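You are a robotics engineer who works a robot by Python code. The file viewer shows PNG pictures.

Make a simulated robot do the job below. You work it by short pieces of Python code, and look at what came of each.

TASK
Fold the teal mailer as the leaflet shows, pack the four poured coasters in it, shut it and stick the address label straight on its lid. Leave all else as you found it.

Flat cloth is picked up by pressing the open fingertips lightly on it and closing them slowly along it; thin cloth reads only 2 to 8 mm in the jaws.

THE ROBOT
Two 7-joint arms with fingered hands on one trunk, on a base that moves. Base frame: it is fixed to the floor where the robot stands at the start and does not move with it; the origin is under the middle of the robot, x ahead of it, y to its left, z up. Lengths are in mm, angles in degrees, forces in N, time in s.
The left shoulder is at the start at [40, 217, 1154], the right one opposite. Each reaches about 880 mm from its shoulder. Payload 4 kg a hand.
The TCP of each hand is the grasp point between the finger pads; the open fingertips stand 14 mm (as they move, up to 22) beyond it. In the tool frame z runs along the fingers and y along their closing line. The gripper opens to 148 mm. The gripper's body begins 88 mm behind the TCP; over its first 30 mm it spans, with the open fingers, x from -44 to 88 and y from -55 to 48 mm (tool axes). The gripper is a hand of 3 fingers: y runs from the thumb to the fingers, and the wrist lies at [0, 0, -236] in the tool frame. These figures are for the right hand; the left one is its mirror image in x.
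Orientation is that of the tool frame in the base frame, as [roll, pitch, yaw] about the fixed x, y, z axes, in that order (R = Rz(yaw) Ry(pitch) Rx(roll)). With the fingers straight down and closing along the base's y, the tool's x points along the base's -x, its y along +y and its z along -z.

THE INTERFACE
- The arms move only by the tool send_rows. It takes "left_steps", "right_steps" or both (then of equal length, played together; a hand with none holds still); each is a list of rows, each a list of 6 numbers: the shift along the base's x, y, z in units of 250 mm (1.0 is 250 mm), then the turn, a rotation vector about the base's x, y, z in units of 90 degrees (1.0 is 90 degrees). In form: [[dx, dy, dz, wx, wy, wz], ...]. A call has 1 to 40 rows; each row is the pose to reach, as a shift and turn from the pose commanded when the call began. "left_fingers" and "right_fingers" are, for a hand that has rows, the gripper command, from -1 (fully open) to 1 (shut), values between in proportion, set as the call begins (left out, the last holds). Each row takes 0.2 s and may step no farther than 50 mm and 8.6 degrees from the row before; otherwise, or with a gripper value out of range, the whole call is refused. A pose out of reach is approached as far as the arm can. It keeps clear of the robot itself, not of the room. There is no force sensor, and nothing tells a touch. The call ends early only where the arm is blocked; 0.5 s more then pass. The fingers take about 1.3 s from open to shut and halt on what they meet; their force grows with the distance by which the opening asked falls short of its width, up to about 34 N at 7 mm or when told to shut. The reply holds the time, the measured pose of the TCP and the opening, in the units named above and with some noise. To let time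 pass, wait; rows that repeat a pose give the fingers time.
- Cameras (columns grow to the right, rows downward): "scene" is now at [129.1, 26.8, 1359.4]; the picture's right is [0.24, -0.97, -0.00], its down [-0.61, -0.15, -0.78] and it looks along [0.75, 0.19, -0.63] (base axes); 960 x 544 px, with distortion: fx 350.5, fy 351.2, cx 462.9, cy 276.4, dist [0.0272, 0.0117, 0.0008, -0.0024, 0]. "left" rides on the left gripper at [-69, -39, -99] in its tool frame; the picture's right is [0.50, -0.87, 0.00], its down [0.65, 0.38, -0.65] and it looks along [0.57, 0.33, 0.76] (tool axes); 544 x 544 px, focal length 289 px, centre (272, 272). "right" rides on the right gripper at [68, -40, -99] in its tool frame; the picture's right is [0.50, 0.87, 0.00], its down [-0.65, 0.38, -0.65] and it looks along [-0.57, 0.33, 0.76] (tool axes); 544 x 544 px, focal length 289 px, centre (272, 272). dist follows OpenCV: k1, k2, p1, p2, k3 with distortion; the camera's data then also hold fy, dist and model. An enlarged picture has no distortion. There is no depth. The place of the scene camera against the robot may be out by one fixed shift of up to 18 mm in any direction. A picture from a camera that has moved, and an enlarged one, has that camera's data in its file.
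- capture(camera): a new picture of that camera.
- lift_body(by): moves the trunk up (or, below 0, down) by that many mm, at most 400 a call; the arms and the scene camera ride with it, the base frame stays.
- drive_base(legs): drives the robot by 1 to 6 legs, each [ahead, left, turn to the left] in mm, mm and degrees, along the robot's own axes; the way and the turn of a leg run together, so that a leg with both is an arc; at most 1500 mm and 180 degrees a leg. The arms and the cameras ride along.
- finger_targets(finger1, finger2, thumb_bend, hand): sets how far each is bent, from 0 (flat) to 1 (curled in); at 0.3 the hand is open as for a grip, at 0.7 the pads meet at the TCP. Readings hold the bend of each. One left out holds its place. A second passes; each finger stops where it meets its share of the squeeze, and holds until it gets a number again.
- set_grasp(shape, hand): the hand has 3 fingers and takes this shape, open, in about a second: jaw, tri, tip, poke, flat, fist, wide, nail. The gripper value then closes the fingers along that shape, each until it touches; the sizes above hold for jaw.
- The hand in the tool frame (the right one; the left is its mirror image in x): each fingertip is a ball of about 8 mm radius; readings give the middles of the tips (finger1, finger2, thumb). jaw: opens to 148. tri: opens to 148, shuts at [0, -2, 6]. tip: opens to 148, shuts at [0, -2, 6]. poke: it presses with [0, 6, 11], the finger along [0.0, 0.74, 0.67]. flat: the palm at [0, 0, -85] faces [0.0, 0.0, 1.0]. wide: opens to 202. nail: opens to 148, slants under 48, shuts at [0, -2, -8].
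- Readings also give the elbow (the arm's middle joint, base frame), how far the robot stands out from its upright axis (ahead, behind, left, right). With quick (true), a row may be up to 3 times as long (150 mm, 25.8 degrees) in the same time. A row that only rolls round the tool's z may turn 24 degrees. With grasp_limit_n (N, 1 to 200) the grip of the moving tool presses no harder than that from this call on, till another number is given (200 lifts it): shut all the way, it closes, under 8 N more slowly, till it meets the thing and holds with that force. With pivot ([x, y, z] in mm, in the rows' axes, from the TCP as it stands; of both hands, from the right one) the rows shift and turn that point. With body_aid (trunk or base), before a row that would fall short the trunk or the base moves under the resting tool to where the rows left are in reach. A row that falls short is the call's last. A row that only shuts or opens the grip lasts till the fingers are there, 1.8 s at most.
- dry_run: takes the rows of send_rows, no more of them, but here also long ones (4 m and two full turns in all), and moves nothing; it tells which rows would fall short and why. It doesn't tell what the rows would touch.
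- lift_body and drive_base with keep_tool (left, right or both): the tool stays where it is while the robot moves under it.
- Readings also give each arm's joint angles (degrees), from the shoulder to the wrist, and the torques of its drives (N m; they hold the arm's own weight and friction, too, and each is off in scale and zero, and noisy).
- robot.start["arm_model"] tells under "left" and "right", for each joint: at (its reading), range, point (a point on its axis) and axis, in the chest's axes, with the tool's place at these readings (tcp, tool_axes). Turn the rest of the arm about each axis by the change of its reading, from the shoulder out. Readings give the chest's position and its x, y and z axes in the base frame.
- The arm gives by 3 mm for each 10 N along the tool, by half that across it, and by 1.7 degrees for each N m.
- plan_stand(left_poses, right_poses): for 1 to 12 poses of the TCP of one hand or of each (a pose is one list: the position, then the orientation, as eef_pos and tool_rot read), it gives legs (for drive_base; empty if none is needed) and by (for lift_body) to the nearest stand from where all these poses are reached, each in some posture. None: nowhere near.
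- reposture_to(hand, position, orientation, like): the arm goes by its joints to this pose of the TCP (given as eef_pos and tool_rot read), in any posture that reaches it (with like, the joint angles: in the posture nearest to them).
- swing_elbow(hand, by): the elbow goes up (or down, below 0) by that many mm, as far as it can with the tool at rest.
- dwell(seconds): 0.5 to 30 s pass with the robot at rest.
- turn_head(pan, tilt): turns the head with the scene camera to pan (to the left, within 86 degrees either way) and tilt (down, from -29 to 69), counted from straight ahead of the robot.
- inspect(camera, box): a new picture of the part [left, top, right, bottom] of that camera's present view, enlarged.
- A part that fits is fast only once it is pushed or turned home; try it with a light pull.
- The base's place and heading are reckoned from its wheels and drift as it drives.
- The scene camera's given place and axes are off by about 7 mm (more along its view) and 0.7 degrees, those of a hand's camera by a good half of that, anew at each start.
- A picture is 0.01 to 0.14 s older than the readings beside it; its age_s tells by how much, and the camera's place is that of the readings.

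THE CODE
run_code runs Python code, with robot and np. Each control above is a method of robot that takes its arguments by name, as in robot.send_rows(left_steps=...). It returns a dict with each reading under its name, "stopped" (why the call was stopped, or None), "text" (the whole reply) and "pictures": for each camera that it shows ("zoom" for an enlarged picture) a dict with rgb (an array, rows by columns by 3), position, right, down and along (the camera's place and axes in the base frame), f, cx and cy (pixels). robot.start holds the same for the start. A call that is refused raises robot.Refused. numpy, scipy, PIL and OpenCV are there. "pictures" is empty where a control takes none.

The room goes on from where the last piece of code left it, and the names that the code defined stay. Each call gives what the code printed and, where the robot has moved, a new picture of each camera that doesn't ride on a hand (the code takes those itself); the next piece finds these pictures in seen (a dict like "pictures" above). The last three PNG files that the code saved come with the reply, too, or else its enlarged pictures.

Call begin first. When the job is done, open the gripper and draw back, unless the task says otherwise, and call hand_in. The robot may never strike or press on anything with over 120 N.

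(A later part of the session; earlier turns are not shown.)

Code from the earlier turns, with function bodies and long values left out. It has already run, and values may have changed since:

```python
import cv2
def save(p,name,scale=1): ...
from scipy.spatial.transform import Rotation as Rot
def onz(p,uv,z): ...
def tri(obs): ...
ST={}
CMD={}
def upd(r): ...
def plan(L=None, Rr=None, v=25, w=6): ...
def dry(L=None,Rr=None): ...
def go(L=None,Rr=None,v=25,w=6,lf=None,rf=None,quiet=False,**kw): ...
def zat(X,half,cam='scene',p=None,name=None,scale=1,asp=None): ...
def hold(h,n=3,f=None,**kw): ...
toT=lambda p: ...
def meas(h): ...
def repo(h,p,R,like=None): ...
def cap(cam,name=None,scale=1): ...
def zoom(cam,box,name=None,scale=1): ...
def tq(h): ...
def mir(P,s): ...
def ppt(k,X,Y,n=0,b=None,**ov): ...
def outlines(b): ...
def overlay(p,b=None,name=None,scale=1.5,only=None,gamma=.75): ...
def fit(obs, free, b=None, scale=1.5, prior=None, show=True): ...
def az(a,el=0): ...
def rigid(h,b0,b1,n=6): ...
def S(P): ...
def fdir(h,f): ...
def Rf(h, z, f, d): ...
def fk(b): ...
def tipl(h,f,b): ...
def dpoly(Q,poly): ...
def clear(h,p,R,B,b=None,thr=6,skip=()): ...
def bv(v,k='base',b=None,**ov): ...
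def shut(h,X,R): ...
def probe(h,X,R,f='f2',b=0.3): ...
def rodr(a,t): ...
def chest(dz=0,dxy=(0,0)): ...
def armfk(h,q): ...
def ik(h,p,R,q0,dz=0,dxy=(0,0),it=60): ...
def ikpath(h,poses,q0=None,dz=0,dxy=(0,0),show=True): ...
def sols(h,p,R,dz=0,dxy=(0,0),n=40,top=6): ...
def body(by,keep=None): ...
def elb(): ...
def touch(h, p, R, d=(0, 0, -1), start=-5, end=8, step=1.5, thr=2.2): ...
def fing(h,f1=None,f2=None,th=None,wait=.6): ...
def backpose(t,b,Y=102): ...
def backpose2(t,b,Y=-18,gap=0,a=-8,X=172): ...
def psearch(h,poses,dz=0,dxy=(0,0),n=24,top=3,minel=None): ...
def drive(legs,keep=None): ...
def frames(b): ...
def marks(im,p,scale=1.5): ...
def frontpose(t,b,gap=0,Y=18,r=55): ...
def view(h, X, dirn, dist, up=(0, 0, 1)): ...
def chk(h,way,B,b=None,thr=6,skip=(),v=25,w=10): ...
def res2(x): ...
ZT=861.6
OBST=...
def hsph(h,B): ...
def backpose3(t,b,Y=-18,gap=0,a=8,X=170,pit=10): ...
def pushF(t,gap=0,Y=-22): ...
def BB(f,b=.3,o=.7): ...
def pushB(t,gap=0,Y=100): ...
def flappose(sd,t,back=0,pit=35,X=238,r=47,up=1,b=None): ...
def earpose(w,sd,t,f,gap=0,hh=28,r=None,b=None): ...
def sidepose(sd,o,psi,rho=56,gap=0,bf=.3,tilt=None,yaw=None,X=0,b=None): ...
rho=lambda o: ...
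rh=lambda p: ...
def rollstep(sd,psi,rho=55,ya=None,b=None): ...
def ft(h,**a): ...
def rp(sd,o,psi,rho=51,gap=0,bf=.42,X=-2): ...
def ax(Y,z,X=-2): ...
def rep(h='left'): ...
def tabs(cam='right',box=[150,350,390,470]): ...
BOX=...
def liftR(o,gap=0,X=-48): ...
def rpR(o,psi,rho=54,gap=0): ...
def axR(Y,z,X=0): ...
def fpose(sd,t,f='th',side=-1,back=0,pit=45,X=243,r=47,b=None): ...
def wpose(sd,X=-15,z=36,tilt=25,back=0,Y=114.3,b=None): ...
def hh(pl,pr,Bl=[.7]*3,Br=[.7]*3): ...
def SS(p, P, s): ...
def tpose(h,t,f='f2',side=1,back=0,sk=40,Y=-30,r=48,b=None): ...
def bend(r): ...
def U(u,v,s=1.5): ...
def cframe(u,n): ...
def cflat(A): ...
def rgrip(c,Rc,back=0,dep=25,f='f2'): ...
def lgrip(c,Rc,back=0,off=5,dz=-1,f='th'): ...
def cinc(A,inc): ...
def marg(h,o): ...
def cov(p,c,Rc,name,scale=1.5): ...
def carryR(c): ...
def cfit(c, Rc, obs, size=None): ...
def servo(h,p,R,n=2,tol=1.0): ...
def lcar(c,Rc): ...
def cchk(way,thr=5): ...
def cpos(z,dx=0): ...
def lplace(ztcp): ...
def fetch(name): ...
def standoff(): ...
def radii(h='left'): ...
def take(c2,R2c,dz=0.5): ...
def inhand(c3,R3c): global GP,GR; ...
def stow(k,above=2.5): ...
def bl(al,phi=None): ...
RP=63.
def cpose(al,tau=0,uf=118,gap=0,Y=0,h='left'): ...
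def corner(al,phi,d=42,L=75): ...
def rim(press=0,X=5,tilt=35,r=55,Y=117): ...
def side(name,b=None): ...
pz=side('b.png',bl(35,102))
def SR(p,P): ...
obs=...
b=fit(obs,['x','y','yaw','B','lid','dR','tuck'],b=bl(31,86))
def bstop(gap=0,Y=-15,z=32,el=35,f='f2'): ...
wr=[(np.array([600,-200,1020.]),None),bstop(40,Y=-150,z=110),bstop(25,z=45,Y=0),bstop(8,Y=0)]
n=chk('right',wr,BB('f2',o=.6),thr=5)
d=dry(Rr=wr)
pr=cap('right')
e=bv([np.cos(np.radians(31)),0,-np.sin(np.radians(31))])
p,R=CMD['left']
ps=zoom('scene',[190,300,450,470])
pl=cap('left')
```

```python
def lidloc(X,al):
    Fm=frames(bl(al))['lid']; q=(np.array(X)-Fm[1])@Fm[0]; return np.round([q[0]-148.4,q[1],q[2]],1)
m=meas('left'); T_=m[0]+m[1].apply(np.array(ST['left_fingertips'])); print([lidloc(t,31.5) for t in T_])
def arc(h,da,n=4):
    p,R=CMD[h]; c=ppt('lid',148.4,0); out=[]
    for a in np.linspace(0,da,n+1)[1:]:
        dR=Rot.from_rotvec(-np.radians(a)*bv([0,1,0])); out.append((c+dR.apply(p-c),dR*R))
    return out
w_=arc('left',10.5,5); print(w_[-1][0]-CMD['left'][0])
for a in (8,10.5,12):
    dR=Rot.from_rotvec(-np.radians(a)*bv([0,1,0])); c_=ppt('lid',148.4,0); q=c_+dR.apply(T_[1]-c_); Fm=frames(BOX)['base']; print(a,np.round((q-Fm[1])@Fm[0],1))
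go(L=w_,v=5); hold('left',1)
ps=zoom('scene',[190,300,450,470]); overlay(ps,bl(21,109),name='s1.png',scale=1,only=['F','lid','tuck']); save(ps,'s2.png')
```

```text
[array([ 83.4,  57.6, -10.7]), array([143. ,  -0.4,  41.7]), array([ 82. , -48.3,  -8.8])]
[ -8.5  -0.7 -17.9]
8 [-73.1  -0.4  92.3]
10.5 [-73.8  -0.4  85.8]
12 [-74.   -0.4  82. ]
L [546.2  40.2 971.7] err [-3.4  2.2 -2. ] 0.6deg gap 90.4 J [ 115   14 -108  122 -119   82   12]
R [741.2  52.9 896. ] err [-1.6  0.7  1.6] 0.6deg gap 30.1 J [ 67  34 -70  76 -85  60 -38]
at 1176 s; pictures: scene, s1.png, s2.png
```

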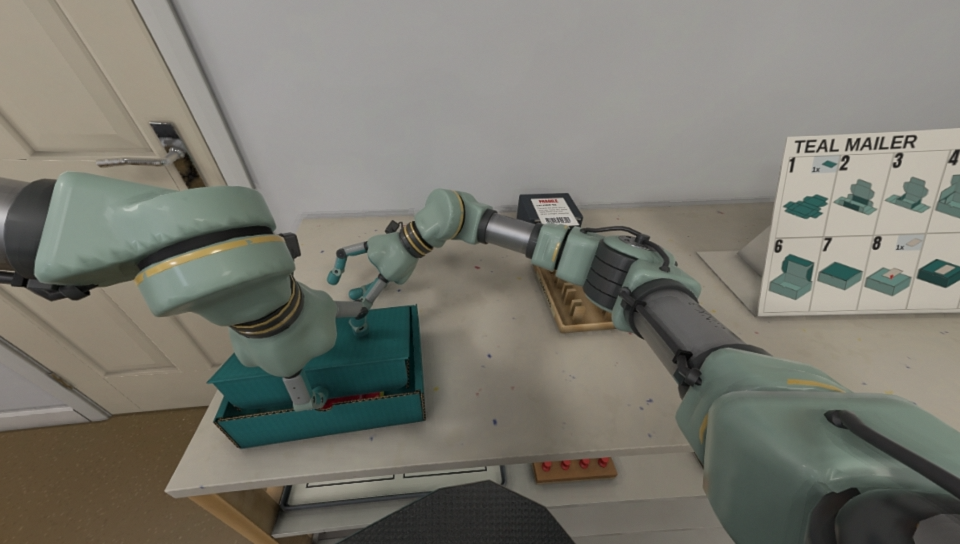

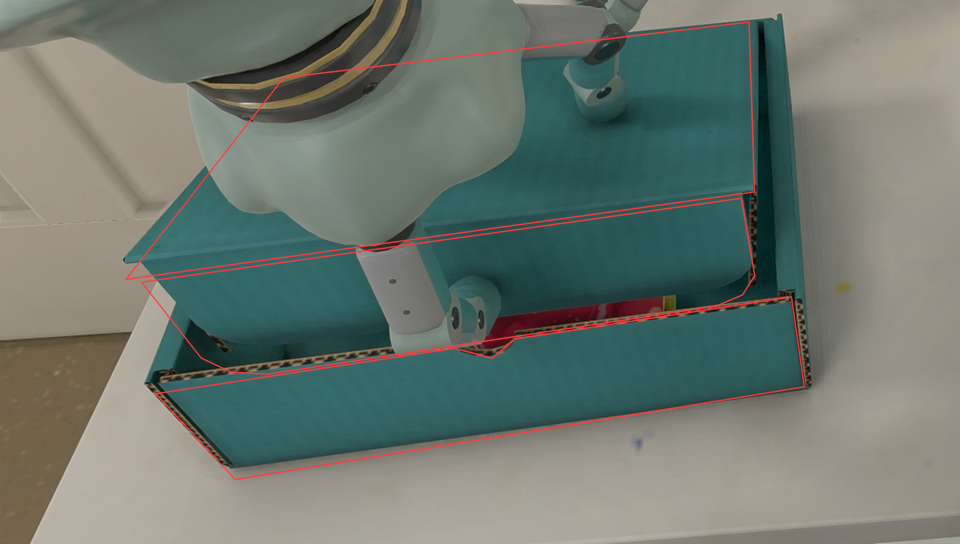

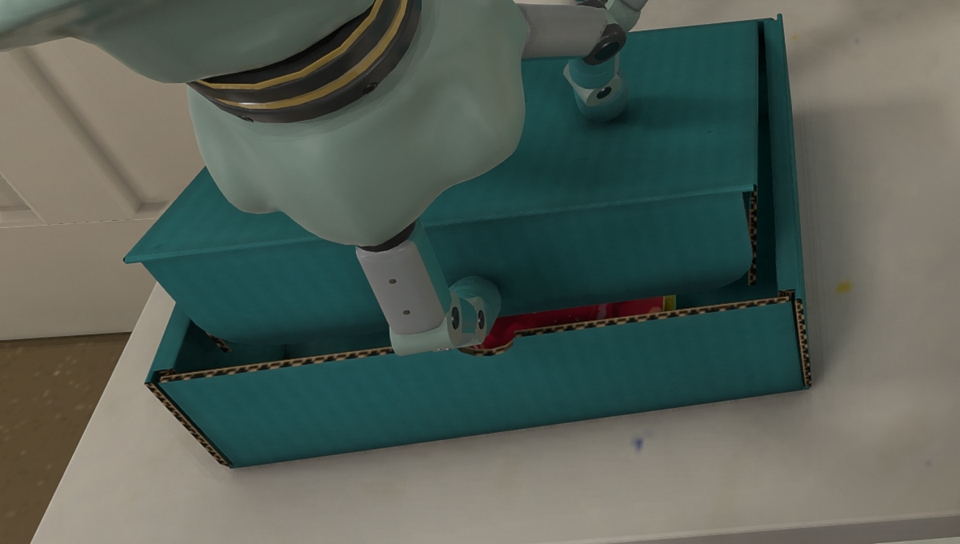

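```python
go(L=arc('left',2.5,2),v=4,quiet=True)
p,R=CMD['left']; M=p+R.apply(np.array([0,0,6.])-0.5*RP*fdir('left','f2'))
tau=np.degrees(np.arcsin(R.apply([0,0,1.])@bv([1,0,0]))); print(tau,lidloc(M,18.5))
w_=[]
for k,a in enumerate(np.linspace(0,tau,8)[1:]):
    dR=Rot.from_rotvec(np.radians(a)*bv([0,1,0])); w_.append((M+[0,0,-0.6*(k+1)]+dR.apply(p-M),dR*R))
print(w_[-1][1].apply([0,0,1.]))
go(L=w_,w=4); hold('left',1)
ps=zoom('scene',[190,300,450,470]); overlay(ps,bl(16,98),name='s1.png',scale=1,only=['F','lid','tuck']); save(ps,'s2.png')
```

```text
22.35536168502576 [ 80.4  -0.  -14.3]
[-0.  0. -1.]
L [546.   39.9 975.4] err [-2.   2.  -2.1] 0.9deg gap 90.6 J [ 113   11 -107  104  -98   89  -13]
R [741.7  54.8 896.3] err [-1.1  2.7  1.9] 0.5deg gap 30.1 J [ 67  34 -70  76 -85  60 -38]
at 1180 s; pictures: scene, s1.png, s2.png
```

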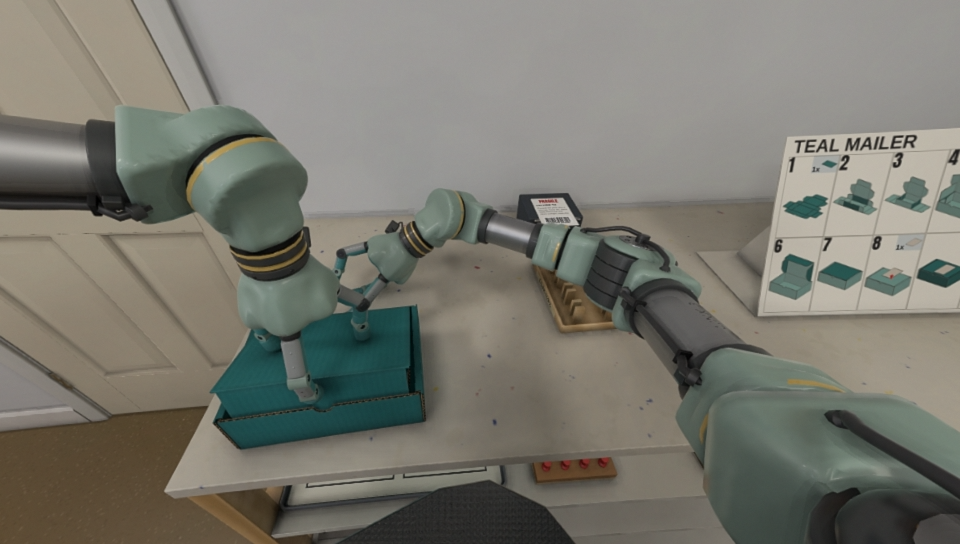

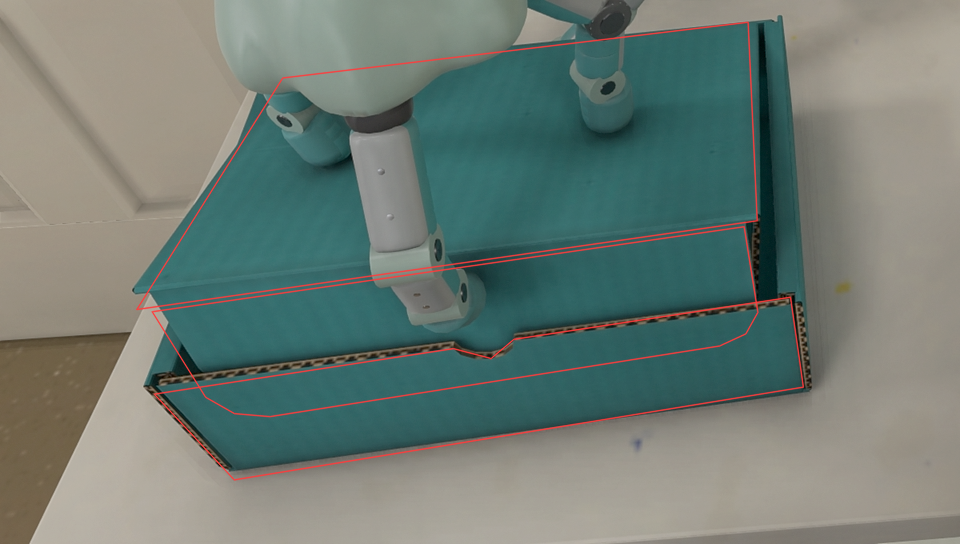

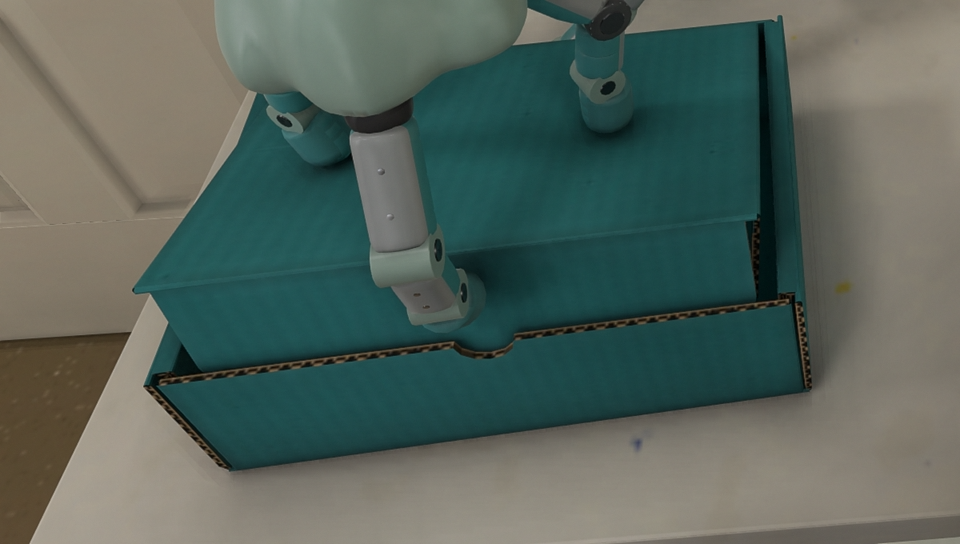

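```python
obs=SS(ps,[('F',-149.4,115.8,156,381),('F',-149.4,-115.8,793,296),('F',-138.4,0,488,354),('F',-76.7,115.8,233,469),('F',-76.7,-115.8,805,388),('lid',296.4,107.3,135,291),('lid',296.4,-107.3,758,219),('B',148.4,-115.8,779,17)],1)
b=fit(obs,['x','y','yaw','lid'],b=dict(bl(17,98),B=91)); BOX.update(b); al=180-b['B']-b['lid']; print(al)
go(L=[cpose(al,0,100,gap=1.5),cpose(al-1,0,115,gap=1.5)],v=6,quiet=True)
go(L=[cpose(a,0,118,gap=1.5) for a in np.linspace(al-1,3,6)[1:]],v=5)
ps=zoom('scene',[190,300,450,470]); save(ps,'s1.png')
for a in (1,0,-1,-2):
    go(L=[cpose(a,0,118,gap=1.5)]*2,quiet=True); m=meas('left'); print(a,np.round(m[0]-CMD['left'][0],1),m[0][2])
ps=zoom('scene',[190,300,450,470]); save(ps,'s2.png')
```

```text
{'x': 578.5, 'y': 39.9, 'yaw': 3.4, 'lid': 72.6} res [ 2  8  3  5  5  9  5 11]
16.400000000000006
L [502.5  35.9 957.6] err [-3.   0.4 -2.2] 0.4deg gap 90.2 J [ 111   14 -106  114 -100   86   -6]
R [742.9  52.7 896.6] err [0.1 0.6 2.2] 0.5deg gap 30.1 J [ 67  34 -70  76 -85  60 -38]
1 [-2.9  1.4 -1.1] 954.6
0 [-2.8  1.9 -0.7] 952.9
-1 [-1.6  2.2 -1.3] 950.2
-2 [-1.3  2.2 -2.6] 946.9
at 1186 s; pictures: scene, s1.png, s2.png
```

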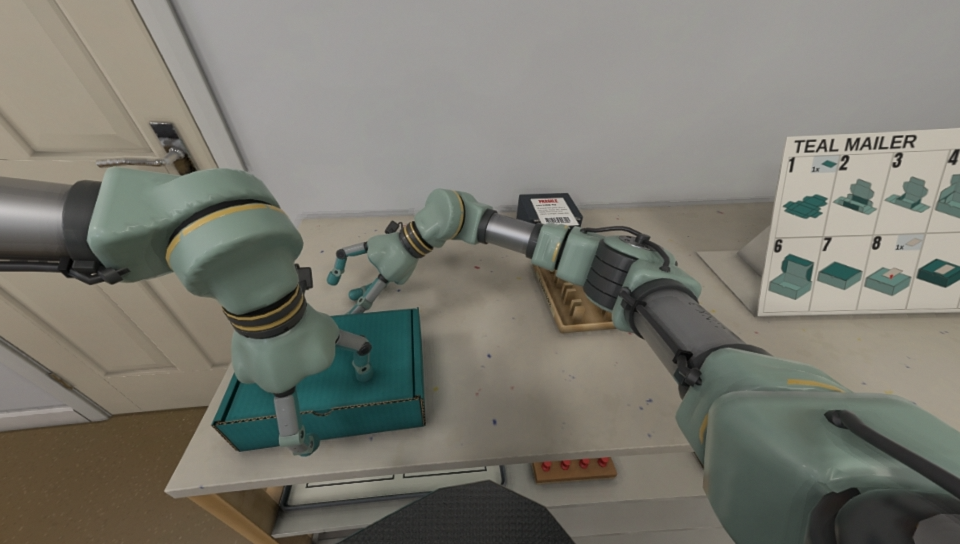

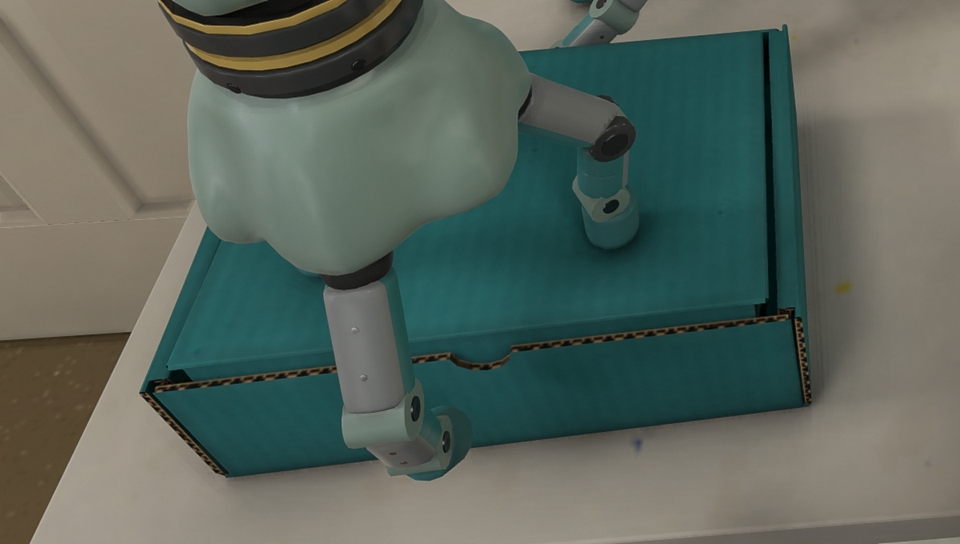

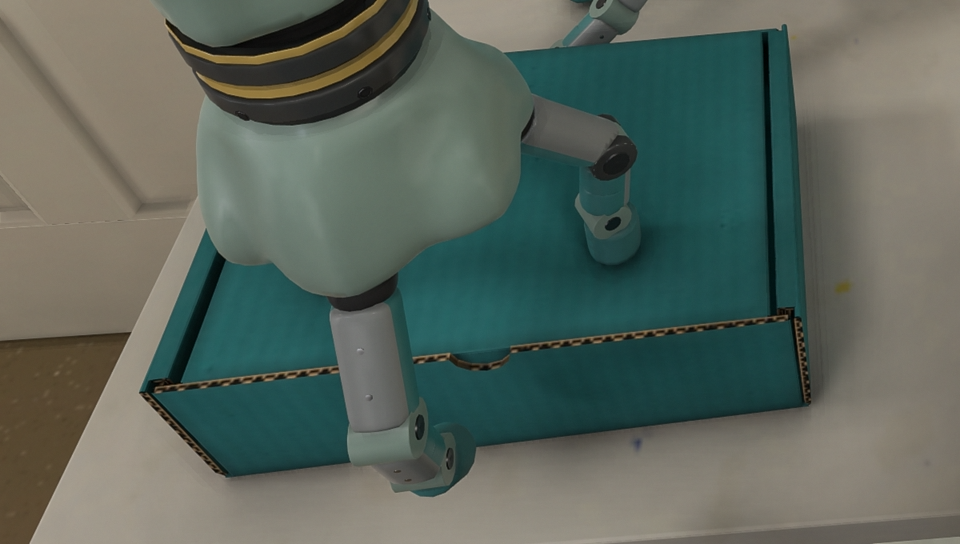

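```python
p,R=CMD['left']; go(L=[(p+[0,0,12],R)],v=3,quiet=True); go(L=[(p+[0,0,70],R)],v=15,quiet=True)
go(L=[(p+[-20,150,110],R)])
wr=[bstop(30,z=45,Y=0),bstop(40,Y=-150,z=120)]
go(Rr=wr)
upd(robot.dwell(seconds=3))
ps=zoom('scene',[190,290,450,470]); overlay(ps,bl(0,90),name='s1.png',scale=1,only=['F','lid','oL','oR']); save(ps,'s2.png')
```

```text
L [ 483.   186.8 1056.7] err [-1.3  1.3 -2.8] 0.4deg gap 90.0 J [ 126   36 -110  113  -93   98  -36]
R [742.   53.4 897.3] err [-0.8  1.3  2.9] 0.3deg gap 30.1 J [ 68  34 -70  76 -85  60 -37]
L [ 483.3  186.1 1056.7] err [-1.   0.7 -2.8] 0.4deg gap 90.0 J [ 126   36 -110  113  -93   98  -36]
R [794.5 -99.2 986.1] err [-0.9  1.3  1. ] 0.5deg gap 30.1 J [ 75  49 -67  72 -79  79 -53]
at 1198 s; pictures: scene, s1.png, s2.png
```

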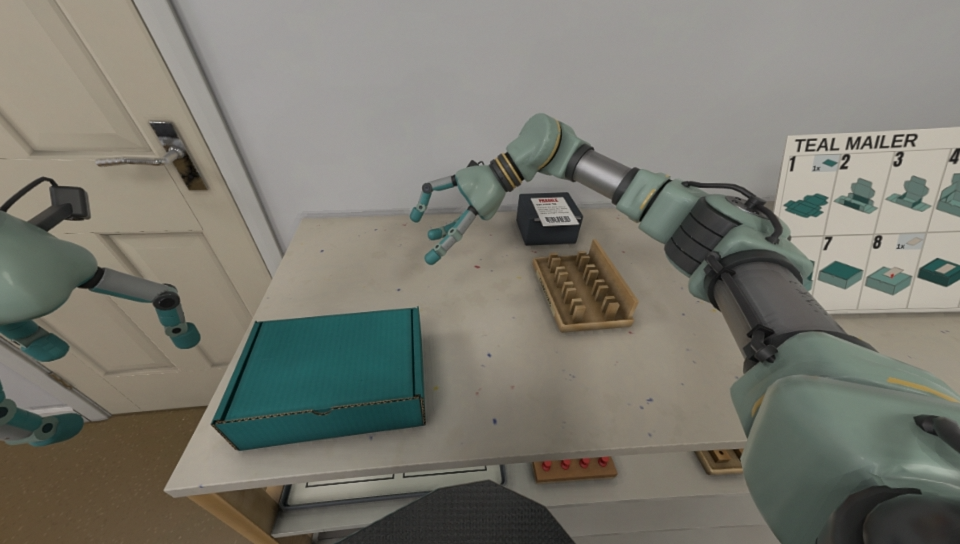

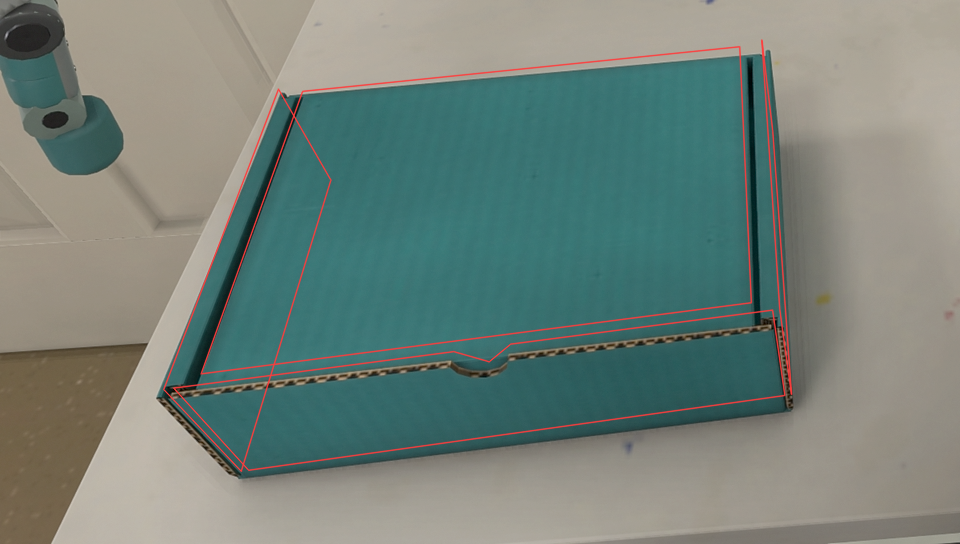

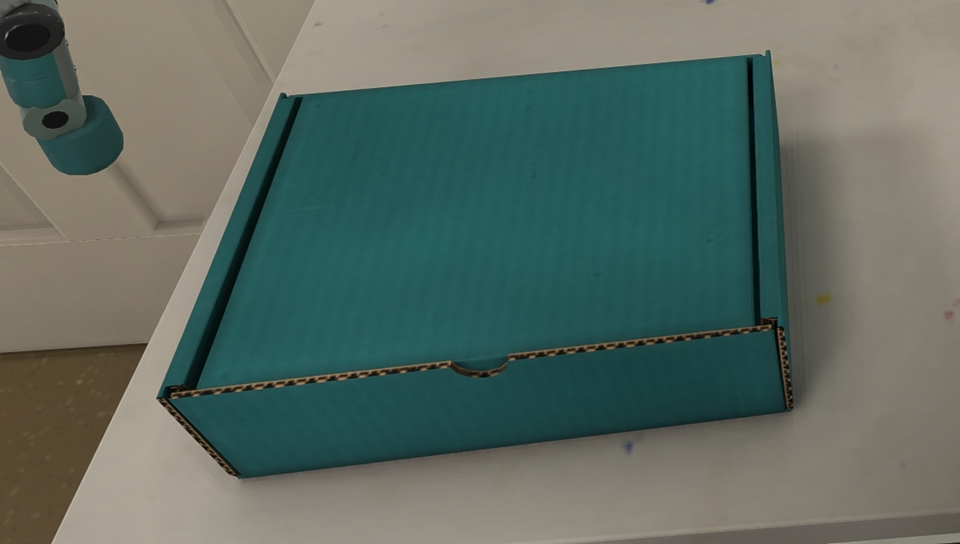

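```python
obs=SS(ps,[('F',-149.4,115.8,169,394),('F',-149.4,-115.8,776,326),('F',-138.4,0,480,373),('F',-76.7,115.8,241,476),('F',-76.7,-115.8,787,410),('oL',77.7,191.6,283,94),('oR',77.7,-191.6,768,51),('lid',148.4,107.3,303,96),('lid',148.4,-107.3,748,57)],1)
b=fit(obs,['x','y','yaw'],b=dict(bl(-1,90),B=90.5)); BOX.update(b)
wr=[(np.array([700,-230,1050.]),None)]
print(dry(Rr=wr)); go(Rr=wr)
upd(robot.turn_head(pan=-55,tilt=28))
p0=cap('scene'); save(p0,'s0.png')
Xl=np.array([930,-370,935.])
pd1=zat(Xl,40,p=p0); save(pd1,'s1.png')
```

```text
{'x': 573.2, 'y': 38.4, 'yaw': 2.2} res [2 6 9 6 4 3 2 6 5]
every row is in reach
L [ 483.6  185.9 1057.4] err [-0.7  0.4 -2.1] 0.4deg gap 90.0 J [ 126   36 -110  113  -93   98  -36]
R [ 700.6 -226.4 1052.9] err [0.6 3.6 2.9] 0.5deg gap 30.1 J [ 74  74 -61  96 -73  84 -50]
at 1201 s; pictures: scene, s0.png, s1.png
```

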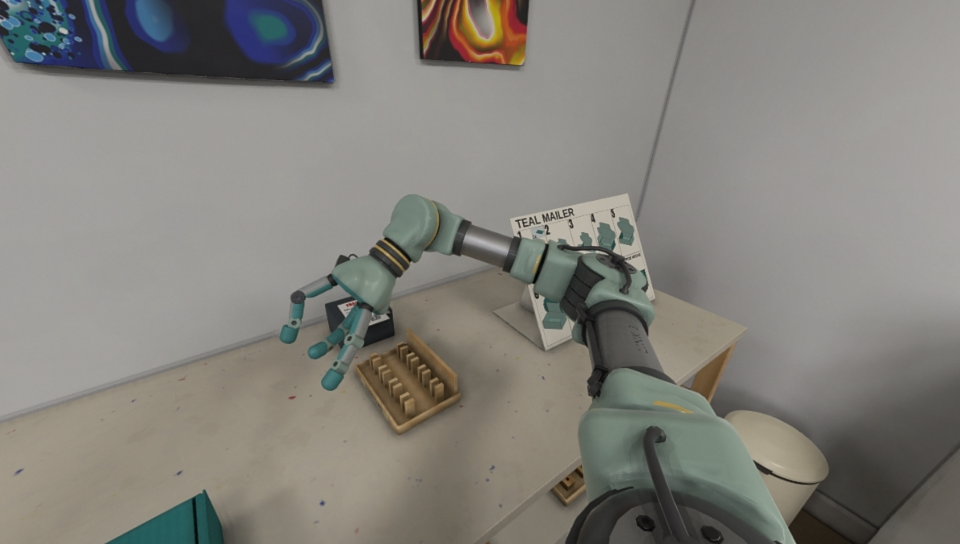

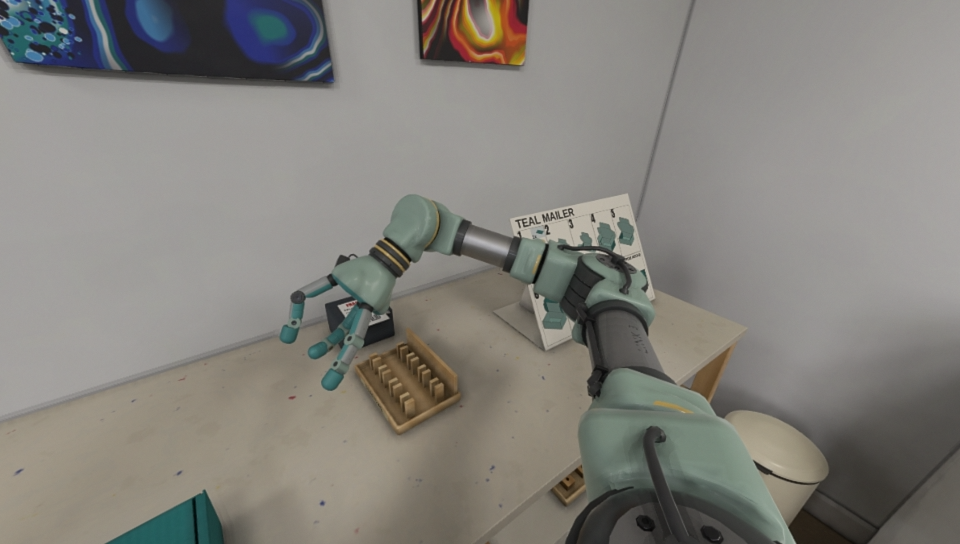

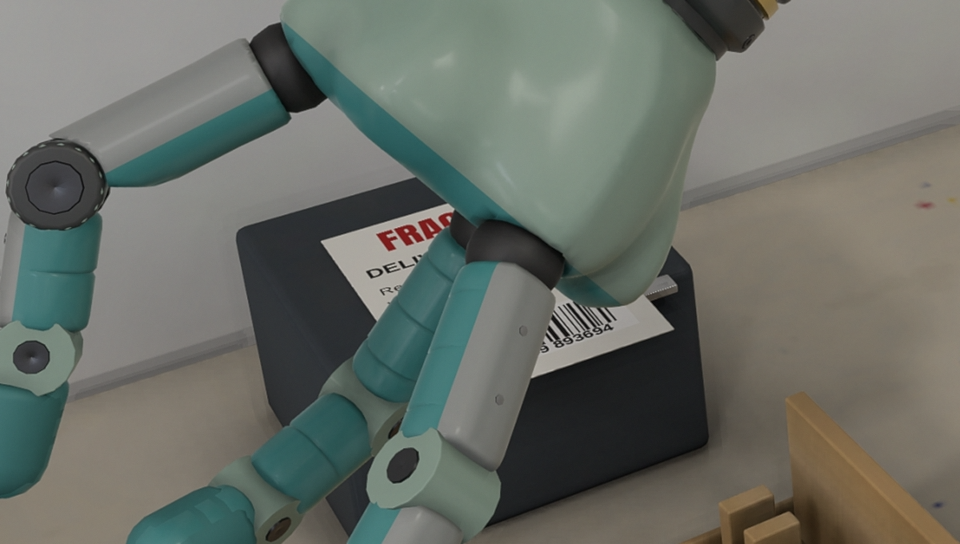

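```python
print(onz(p0,(547,349),ZT),onz(p0,(654,300),ZT))
Xl=np.array([900,-365,925.])
for dirn,up in ((az(-60,-25),(0,0,-1)),(az(-45,-35),(1,1,0)),(az(-10,-40),(0,0,-1)),(az(0,-50),(0,1,0)),(az(-20,-35),(0,-1,0))):
    pv=view('right',Xl,dirn,190,up=up); print(np.round(dirn,2),up,pv[0],np.round(pv[1].apply([0,0,1]),2),'|',clear('right',*pv,[.3]*3,thr=25),'|',dry(Rr=[pv])[:100])
```

```text
[ 656.9 -686.2  861.6] [  635.5 -1087.3   861.6]
[ 0.5 -0.8 -0.4] (0, 0, -1) [ 870.6 -313.   947.1] [ 0.2 -0.3 -0.9] | rack/thp:9 rack/thm:-3 rack/thd:-8 rack/thT:-8 | every row is in reach
[ 0.6 -0.6 -0.6] (1, 1, 0) [ 867.1 -324.7  961.9] [ 0.9  0.  -0.4] | rack/f2p:-10 rack/f2m:-12 rack/f2d:-8 rack/f2T:-1 rack/thp:10 rack/palm:-12 rack/wrist:22 | right hand would fall short: row 2 (row 2: joint 5 at its end (1 is at the shoulder); short by 24.0 
[ 0.8 -0.1 -0.6] (0, 0, -1) [ 848.9 -355.4  961.8] [ 0.2 -0.  -1. ] | rack/f1m:21 rack/thp:23 rack/thm:-7 rack/thd:-8 rack/thT:-8 | right hand would fall short: row 2, 3 (row 2: joint 7 at its end (1 is at the shoulder); short by 46
[ 0.6  0.  -0.8] (0, 1, 0) [ 859.6 -359.8  974. ] [ 0.5  0.7 -0.6] | rack/f2p:-2 rack/f2m:5 rack/thp:1 rack/thm:-10 rack/thd:-8 rack/thT:-8 rack/palm:16 disp/f2m:8 disp/f2d:-5 disp/f2T:-8 | every row is in reach
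[ 0.8 -0.3 -0.6] (0, -1, 0) [ 849.6 -352.2  961.9] [ 0.4 -0.8 -0.3] | rack/f1p:-10 rack/f1m:-12 rack/f1d:-8 rack/f1T:-8 rack/palm:23 disp/f2m:2 disp/f2d:-8 disp/f2T:-8 | right hand would fall short: row 2, 3 (row 2: joint 5 at its end (1 is at the shoulder); short by 33
at 1201 s; pictures: scene
```

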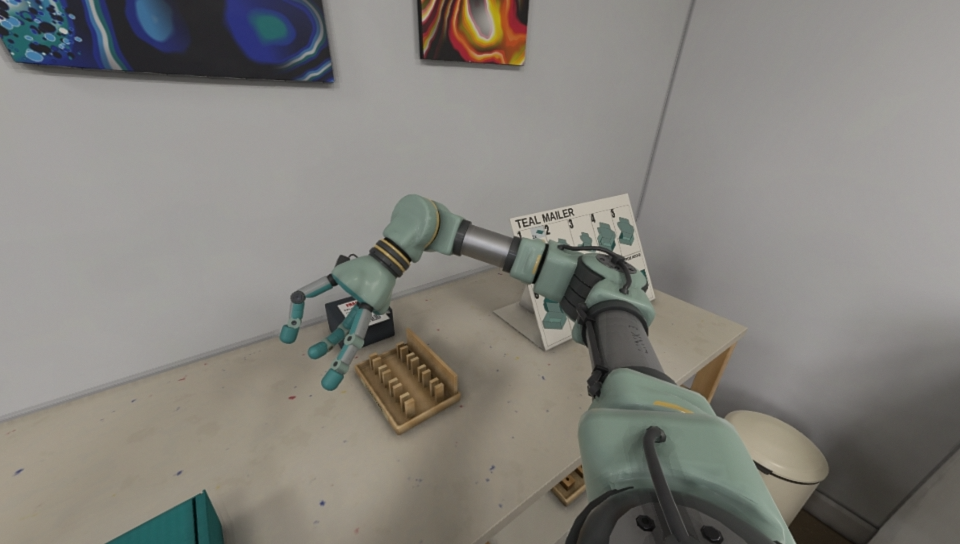

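```python
OBST['rack']=([645,-455,861.6],[850,-315,905]); OBST['rackwall']=([645,-458,861.6],[850,-434,925])
pv=view('right',Xl,az(-70,-22),240,up=(0,0,-1))
wr=[(np.array([760,-230,1060.]),Rf('right',[0,0,-1],'f2',[-1,-.5,0])),pv]
n=chk('right',wr,[.3]*3,thr=20); d=dry(Rr=wr); print(n,d,pv[0])
if n==0 and 'every' in d: go(Rr=wr,w=8,rf=-1); hold('right',2)
pa=zoom('right',[170,170,370,370]); save(pa,'a.png',1.5)
p0=cap('scene')
pz=zoom('scene',[530,240,670,340]); save(pz,'s1.png')
```

```text
0 every row is in reach [ 863.8 -264.1  962.7]
L [ 483.9  186.7 1057.5] err [-0.4  1.2 -2. ] 0.5deg gap 90.0 J [ 126   36 -110  113  -93   98  -36]
R [ 862.4 -261.8  964. ] err [-1.4  2.3  1.3] 0.5deg gap 146.6 J [ 106   30 -122   60 -125  109 -158]
at 1207 s; pictures: scene, a.png, s1.png
```

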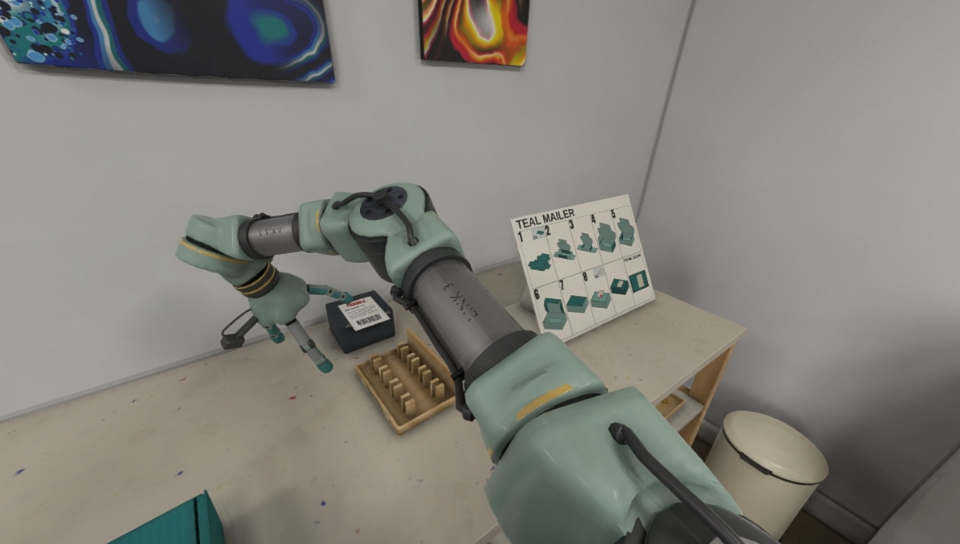

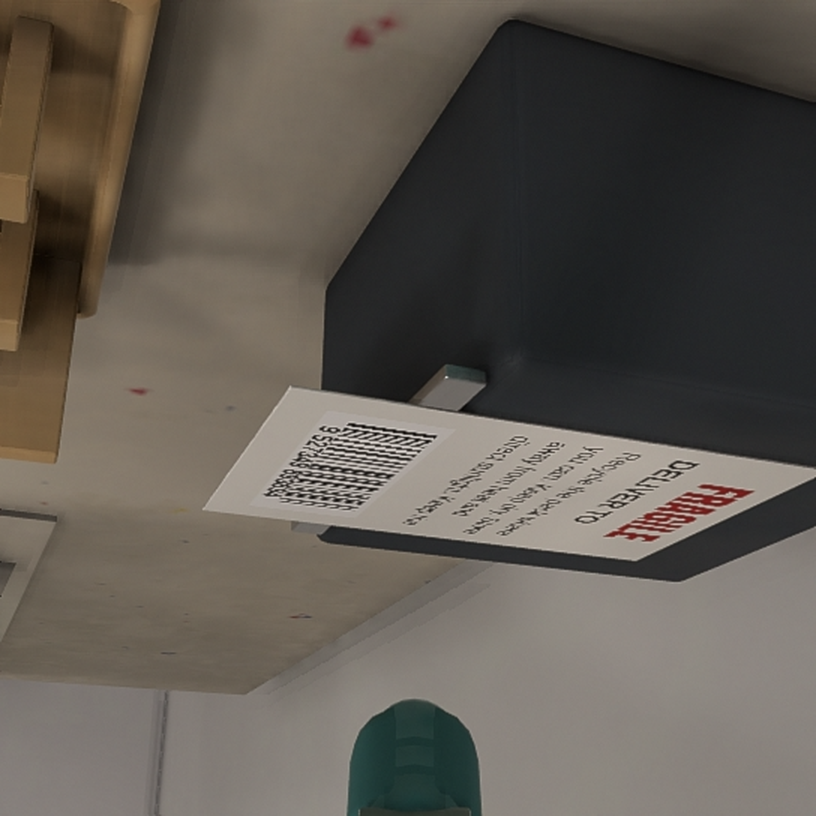

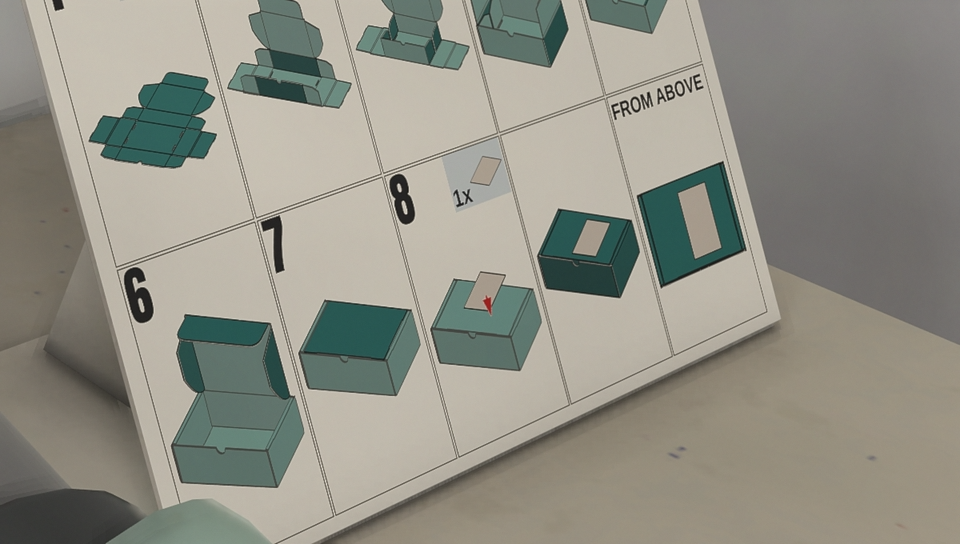

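```python
pq=zoom('scene',[600,255,665,305]); save(pq,'q.png')
pb=zoom('scene',[315,280,405,360]); save(pb,'s1.png')
pa2=zoom('right',[190,200,420,380]); save(pa2,'a.png',1.5)
```

```text
at 1207 s; pictures: q.png, s1.png, a.png
```

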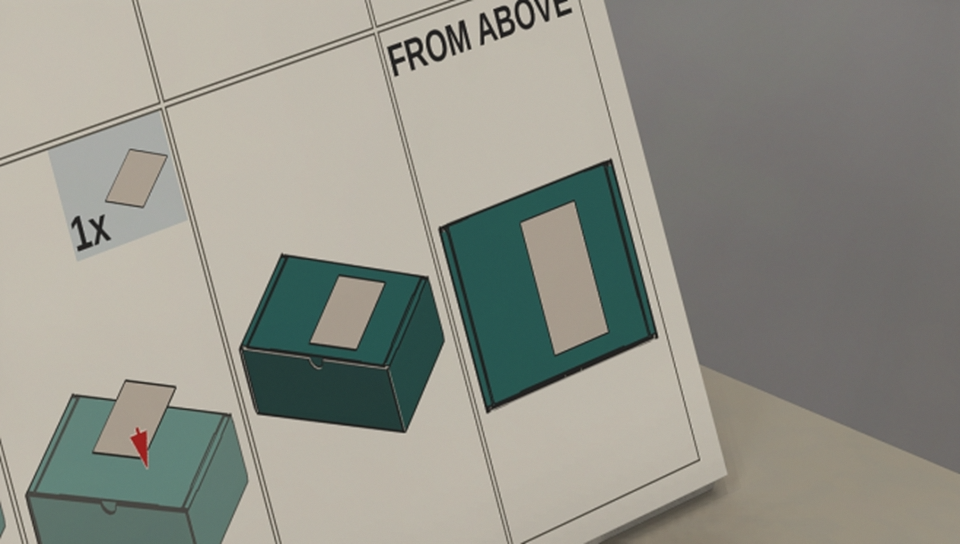

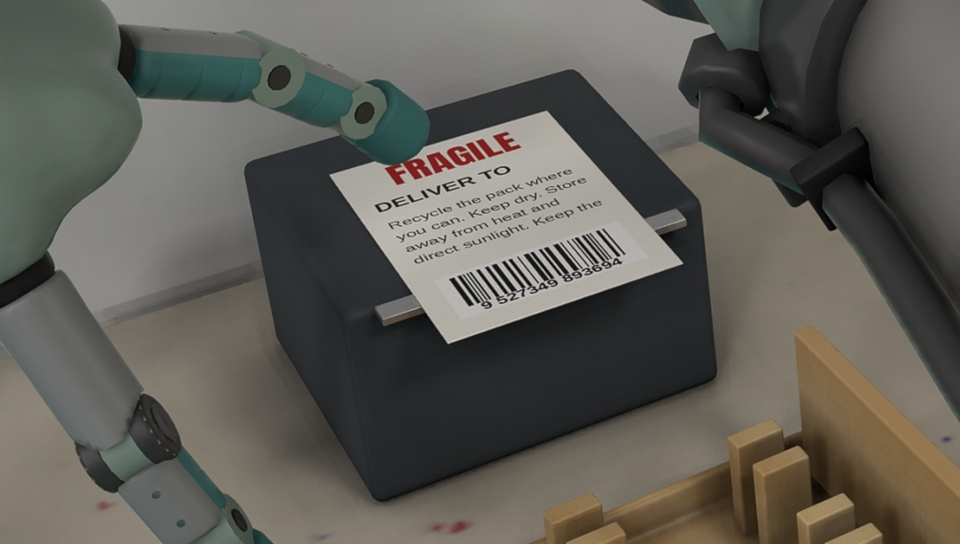

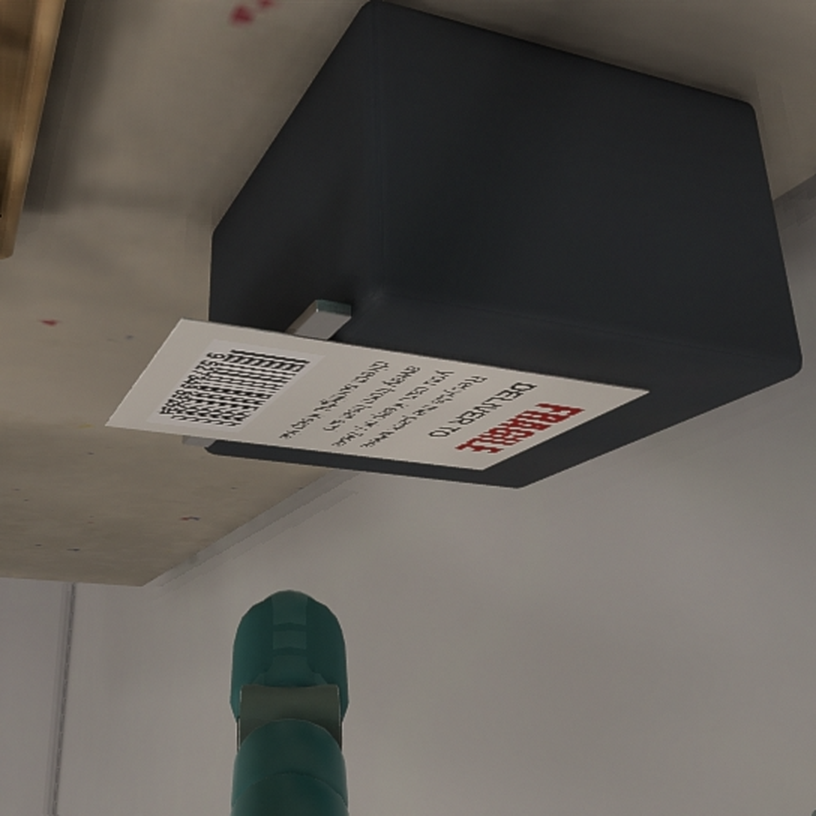

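```python
Hm=cv2.getPerspectiveTransform(np.float32([[440,229],[611,160],[657,337],[487,412]]),np.float32([[78,119],[78,-119],[-78,-119],[-78,119]]))
Lq=cv2.perspectiveTransform(np.float32([[[520,223],[574,201],[608,332],[555,355]]]),Hm)[0]; print(Lq,Lq.mean(0))
LB={}
for k,(a,b_) in dict(FL=((182,319),(448,343)),FR=((106,425),(683,264)),BR=((483,470),(547,111)),BL=((650,391),(329,175)),barL=((317,300),(382,322)),dBL=((373,2),(380,499)),dTR=((520,487),(573,70)),dTL=((800,372),(246,165))).items():
    X,e=tri([(pa2,U(*a)),(pb,b_)]); LB[k]=X; print(k,X,e)
for a,b_ in (('FL','FR'),('BL','BR'),('FL','BL'),('FR','BR')):
    d=LB[b_]-LB[a]; print(a,b_,round(np.linalg.norm(d),1),round(np.degrees(np.arctan2(d[1],d[0])),1))
print('rack wall top', tri([(pa,U(55,462)),(pb,(812,328))]), 'peg',tri([(pa,U(26,222)),(pb,(594,494))]))
```

```text
[[ 57.4  18.1]
 [ 57.3 -57.5]
 [-57.2 -57.6]
 [-57.1  16.9]] [  0.1 -20. ]
FL [ 864.9 -332.3  936.8] [0.9, 0.9]
FR [ 864.2 -408.3  936.4] [1.2, 1.2]
BR [ 978.  -408.7  936.9] [1.5, 1.5]
BL [ 978.4 -332.5  937.1] [1.1, 1.1]
barL [ 889.4 -320.2  934.2] [0.4, 0.4]
dBL [ 899.9 -312.6  862.4] [0.9, 0.9]
dTR [1003.5 -428.6  935. ] [1.5, 1.5]
dTL [1003.2 -311.8  935.9] [1.4, 1.4]
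FL FR 76.0 -90.5
BL BR 76.3 -90.3
FL BL 113.6 -0.1
FR BR 113.8 -0.2
rack wall top (array([ 831.5, -435.8,  920. ]), [1.2, 1.2]) peg (array([ 817.5, -355. ,  900.9]), [1.0, 1.0])
at 1207 s; pictures: none, as the robot has not moved
```

```python
OBST['disp']=([897,-430,861.6],[1005,-310,936.3]); OBST['bar']=([888,-421,931],[899,-319,936.3])
OBST['rack']=([645,-455,861.6],[850,-315,902]); OBST['rackwall']=([645,-450,861.6],[840,-433,921])
OBST['leaflet']=([630,-1090,861.6],[860,-660,1180])
LG=np.array([875.5,-370.4,937.3])
def lpick(f='th',beta=12,back=0,up=0,A=0):
    R=Rf('right',az(A,-beta),f,[0,0,1]); return LG+[-back,0,up]-R.apply(np.array([0,0,6.])+2*fdir('right',f)),R
for f in ('th','f1'):
  for beta in (12,16):
    print(f,beta,np.round(lpick(f,beta)[1].apply(fdir('right','cam')),2),clear('right',*lpick(f,beta),[.58]*3,thr=14),'|',clear('right',*lpick(f,beta,back=35,up=5),[.58]*3,thr=14))
    wr=[(np.array([780,-260,1060.]),None),lpick(f,45,back=80,up=90),lpick(f,beta,back=50,up=40),lpick(f,beta)]
    print('   ',dry(Rr=wr)[:120]); o=ikpath('right',plan(Rr=wr,v=60,w=20)['right'],show=False); print('   ',np.round(o[-1][0]),marg('right',o))
  psearch('right',[lpick(f,12)])
```

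```text
th 12 [ 0.1 -0.9  0.5] rack/f1p:10 rack/f1m:6 rack/f1d:10 rack/f2p:10 rack/f2m:6 rack/f2d:10 rack/palm:8 rackwall/f1p:11 rackwall/f1m:8 bar/f1T:13 bar/f2T:13 | rack/f1m:11 rack/f1d:14 rack/f2m:11 rack/f2d:14 rack/palm:13 rackwall/f1p:12 rackwall/f1m:8
    right hand would fall short: row 2, 3, 4, 5, 6 (row 2: joint 3, 7 at its end (1 is at the shoulder); short by 11.0 mm an
    [ 128.  -17. -145.  142. -133.  106. -170.] -440
th 16 [ 0.1 -0.9  0.5] rack/f1m:10 rack/f1d:11 rack/f2m:10 rack/f2d:11 rackwall/f1p:11 rackwall/f1m:8 | rackwall/f1p:13 rackwall/f1m:9
    right hand would fall short: row 2, 3, 4, 5, 6 (row 2: joint 3, 7 at its end (1 is at the shoulder); short by 11.0 mm an
    [ 129.  -16. -145.  142. -134.  104. -170.] -440
  m35 [  11   38    4  109   18  -58 -130] -> [  11   38    4  109   18  -58 -130] elbow [ 408 -479  872] [ 408 -479  872]
  m35 [ 47  72 -68 109   4 -65 -64] -> [ 47  72 -68 109   4 -65 -64] elbow [ 468 -578 1062] [ 468 -578 1062]
  m35 [ 23  65 -35 109   7 -61 -82] -> [ 23  65 -35 109   7 -61 -82] elbow [ 444 -571 1003] [ 444 -571 1003]
f1 12 [0.1 0.9 0.5] rack/f2p:10 rack/f2m:6 rack/f2d:10 rack/thp:10 rack/thm:6 rack/thd:10 rack/palm:8 rackwall/f2p:11 rackwall/f2m:8 bar/f2T:13 bar/thT:13 | rack/f2m:11 rack/f2d:14 rack/thm:11 rack/thd:14 rack/palm:13 rackwall/f2p:12 rackwall/f2m:8
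    right hand would fall short: row 4, 5 (row 4: joint 5 at its end (1 is at the shoulder); short by 42.0 mm and 24.0 degre
    [  19.    7.   38.  104. -162.   58. -168.] -78
f1 16 [0.1 0.9 0.5] rack/f2m:10 rack/f2d:11 rack/thm:10 rack/thd:11 rackwall/f2p:11 rackwall/f2m:8 | rackwall/f2p:13 rackwall/f2m:9
    right hand would fall short: row 4, 5 (row 4: joint 5 at its end (1 is at the shoulder); short by 39.0 mm and 19.0 degre
    [  13.   20.   27.  105. -162.   60. -149.] -81
  m35 [ 13  30  11 109  22 -59  98] -> [ 13  30  11 109  22 -59  98] elbow [ 405 -440  849] [ 405 -440  849]
  m20 [ 31  -3  47 109  36 -71  43] -> [ 31  -3  47 109  36 -71  43] elbow [ 444 -227  845] [ 444 -227  845]
  m17 [  74   73 -102  109  147   68  -28] -> [  74   73 -102  109  147   68  -28] elbow [ 487 -572 1105] [ 487 -572 1105]
at 1207 s; pictures: scene
```

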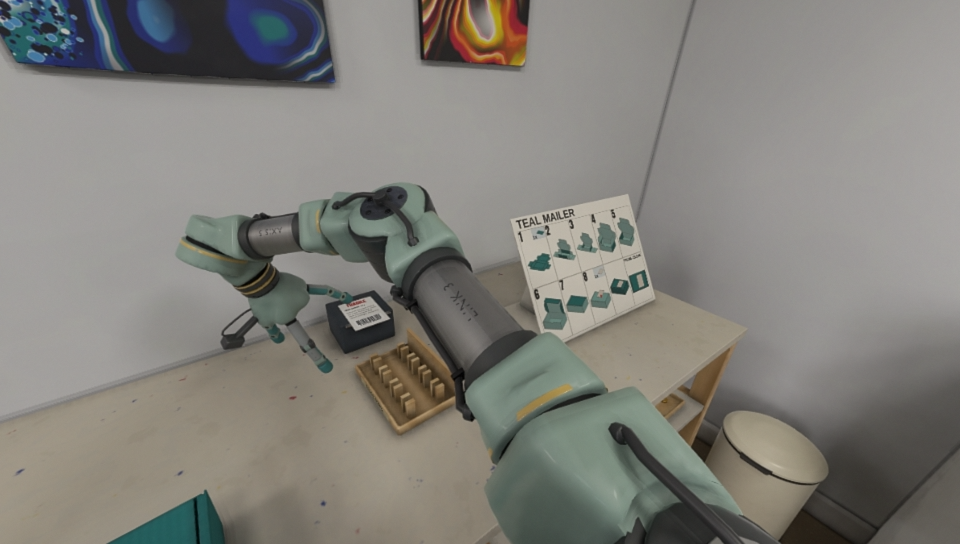

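```python
upd(robot.turn_head(pan=-35,tilt=35))
wr=[(np.array([800,-260,1060.]),None),(np.array([730,-300,1110.]),Rf('right',az(30,-75),'f2',[-1,0,0]))]
d=dry(Rr=wr); print(d)
go(Rr=wr,w=8,rf=0.42)
pp,R=lpick('th',15,back=70,up=190)
q,e=ik('right',pp,R,[47,72,-68,109,4,-65,-64]); print(pp,q,e)
repo('right',pp,R,like=q)
wr=[lpick('th',15,back=45,up=60),lpick('th',15,back=35,up=6),lpick('th',15)]
print(chk('right',wr,[.58]*3,thr=7),dry(Rr=wr)); print(ST['right_elbow'],toT(ST['right_elbow']))
```

```text
every row is in reach
L [ 484.1  187.  1058.6] err [-0.2  1.5 -0.9] 0.5deg gap 90.0 J [ 126   36 -110  113  -93   98  -36]
R [ 728.7 -299.7 1111.4] err [-1.3  0.3  1.4] 0.1deg gap 44.2 J [ 115   64  -88  100 -124  123  -45]
[ 799.2 -370.4 1126.9] [ 67.5  83.1 -56.6 130.5  49.4 -84.5 -82.1] 0.15206553720839633
L [ 484.1  187.  1058.5] err [-0.2  1.5 -1. ] 0.5deg gap 90.0 J [ 126   36 -110  113  -93   98  -37]
R [ 799.8 -370.2 1127.1] err [0.6 0.2 0.2] 0.2deg gap 43.9 J [ 74  84 -64 131  49 -84 -81]
0 every row is in reach
[625.5, -413.6, 1141.6] [ 432.5 -612.6 1141.6]
at 1218 s; pictures: scene
```

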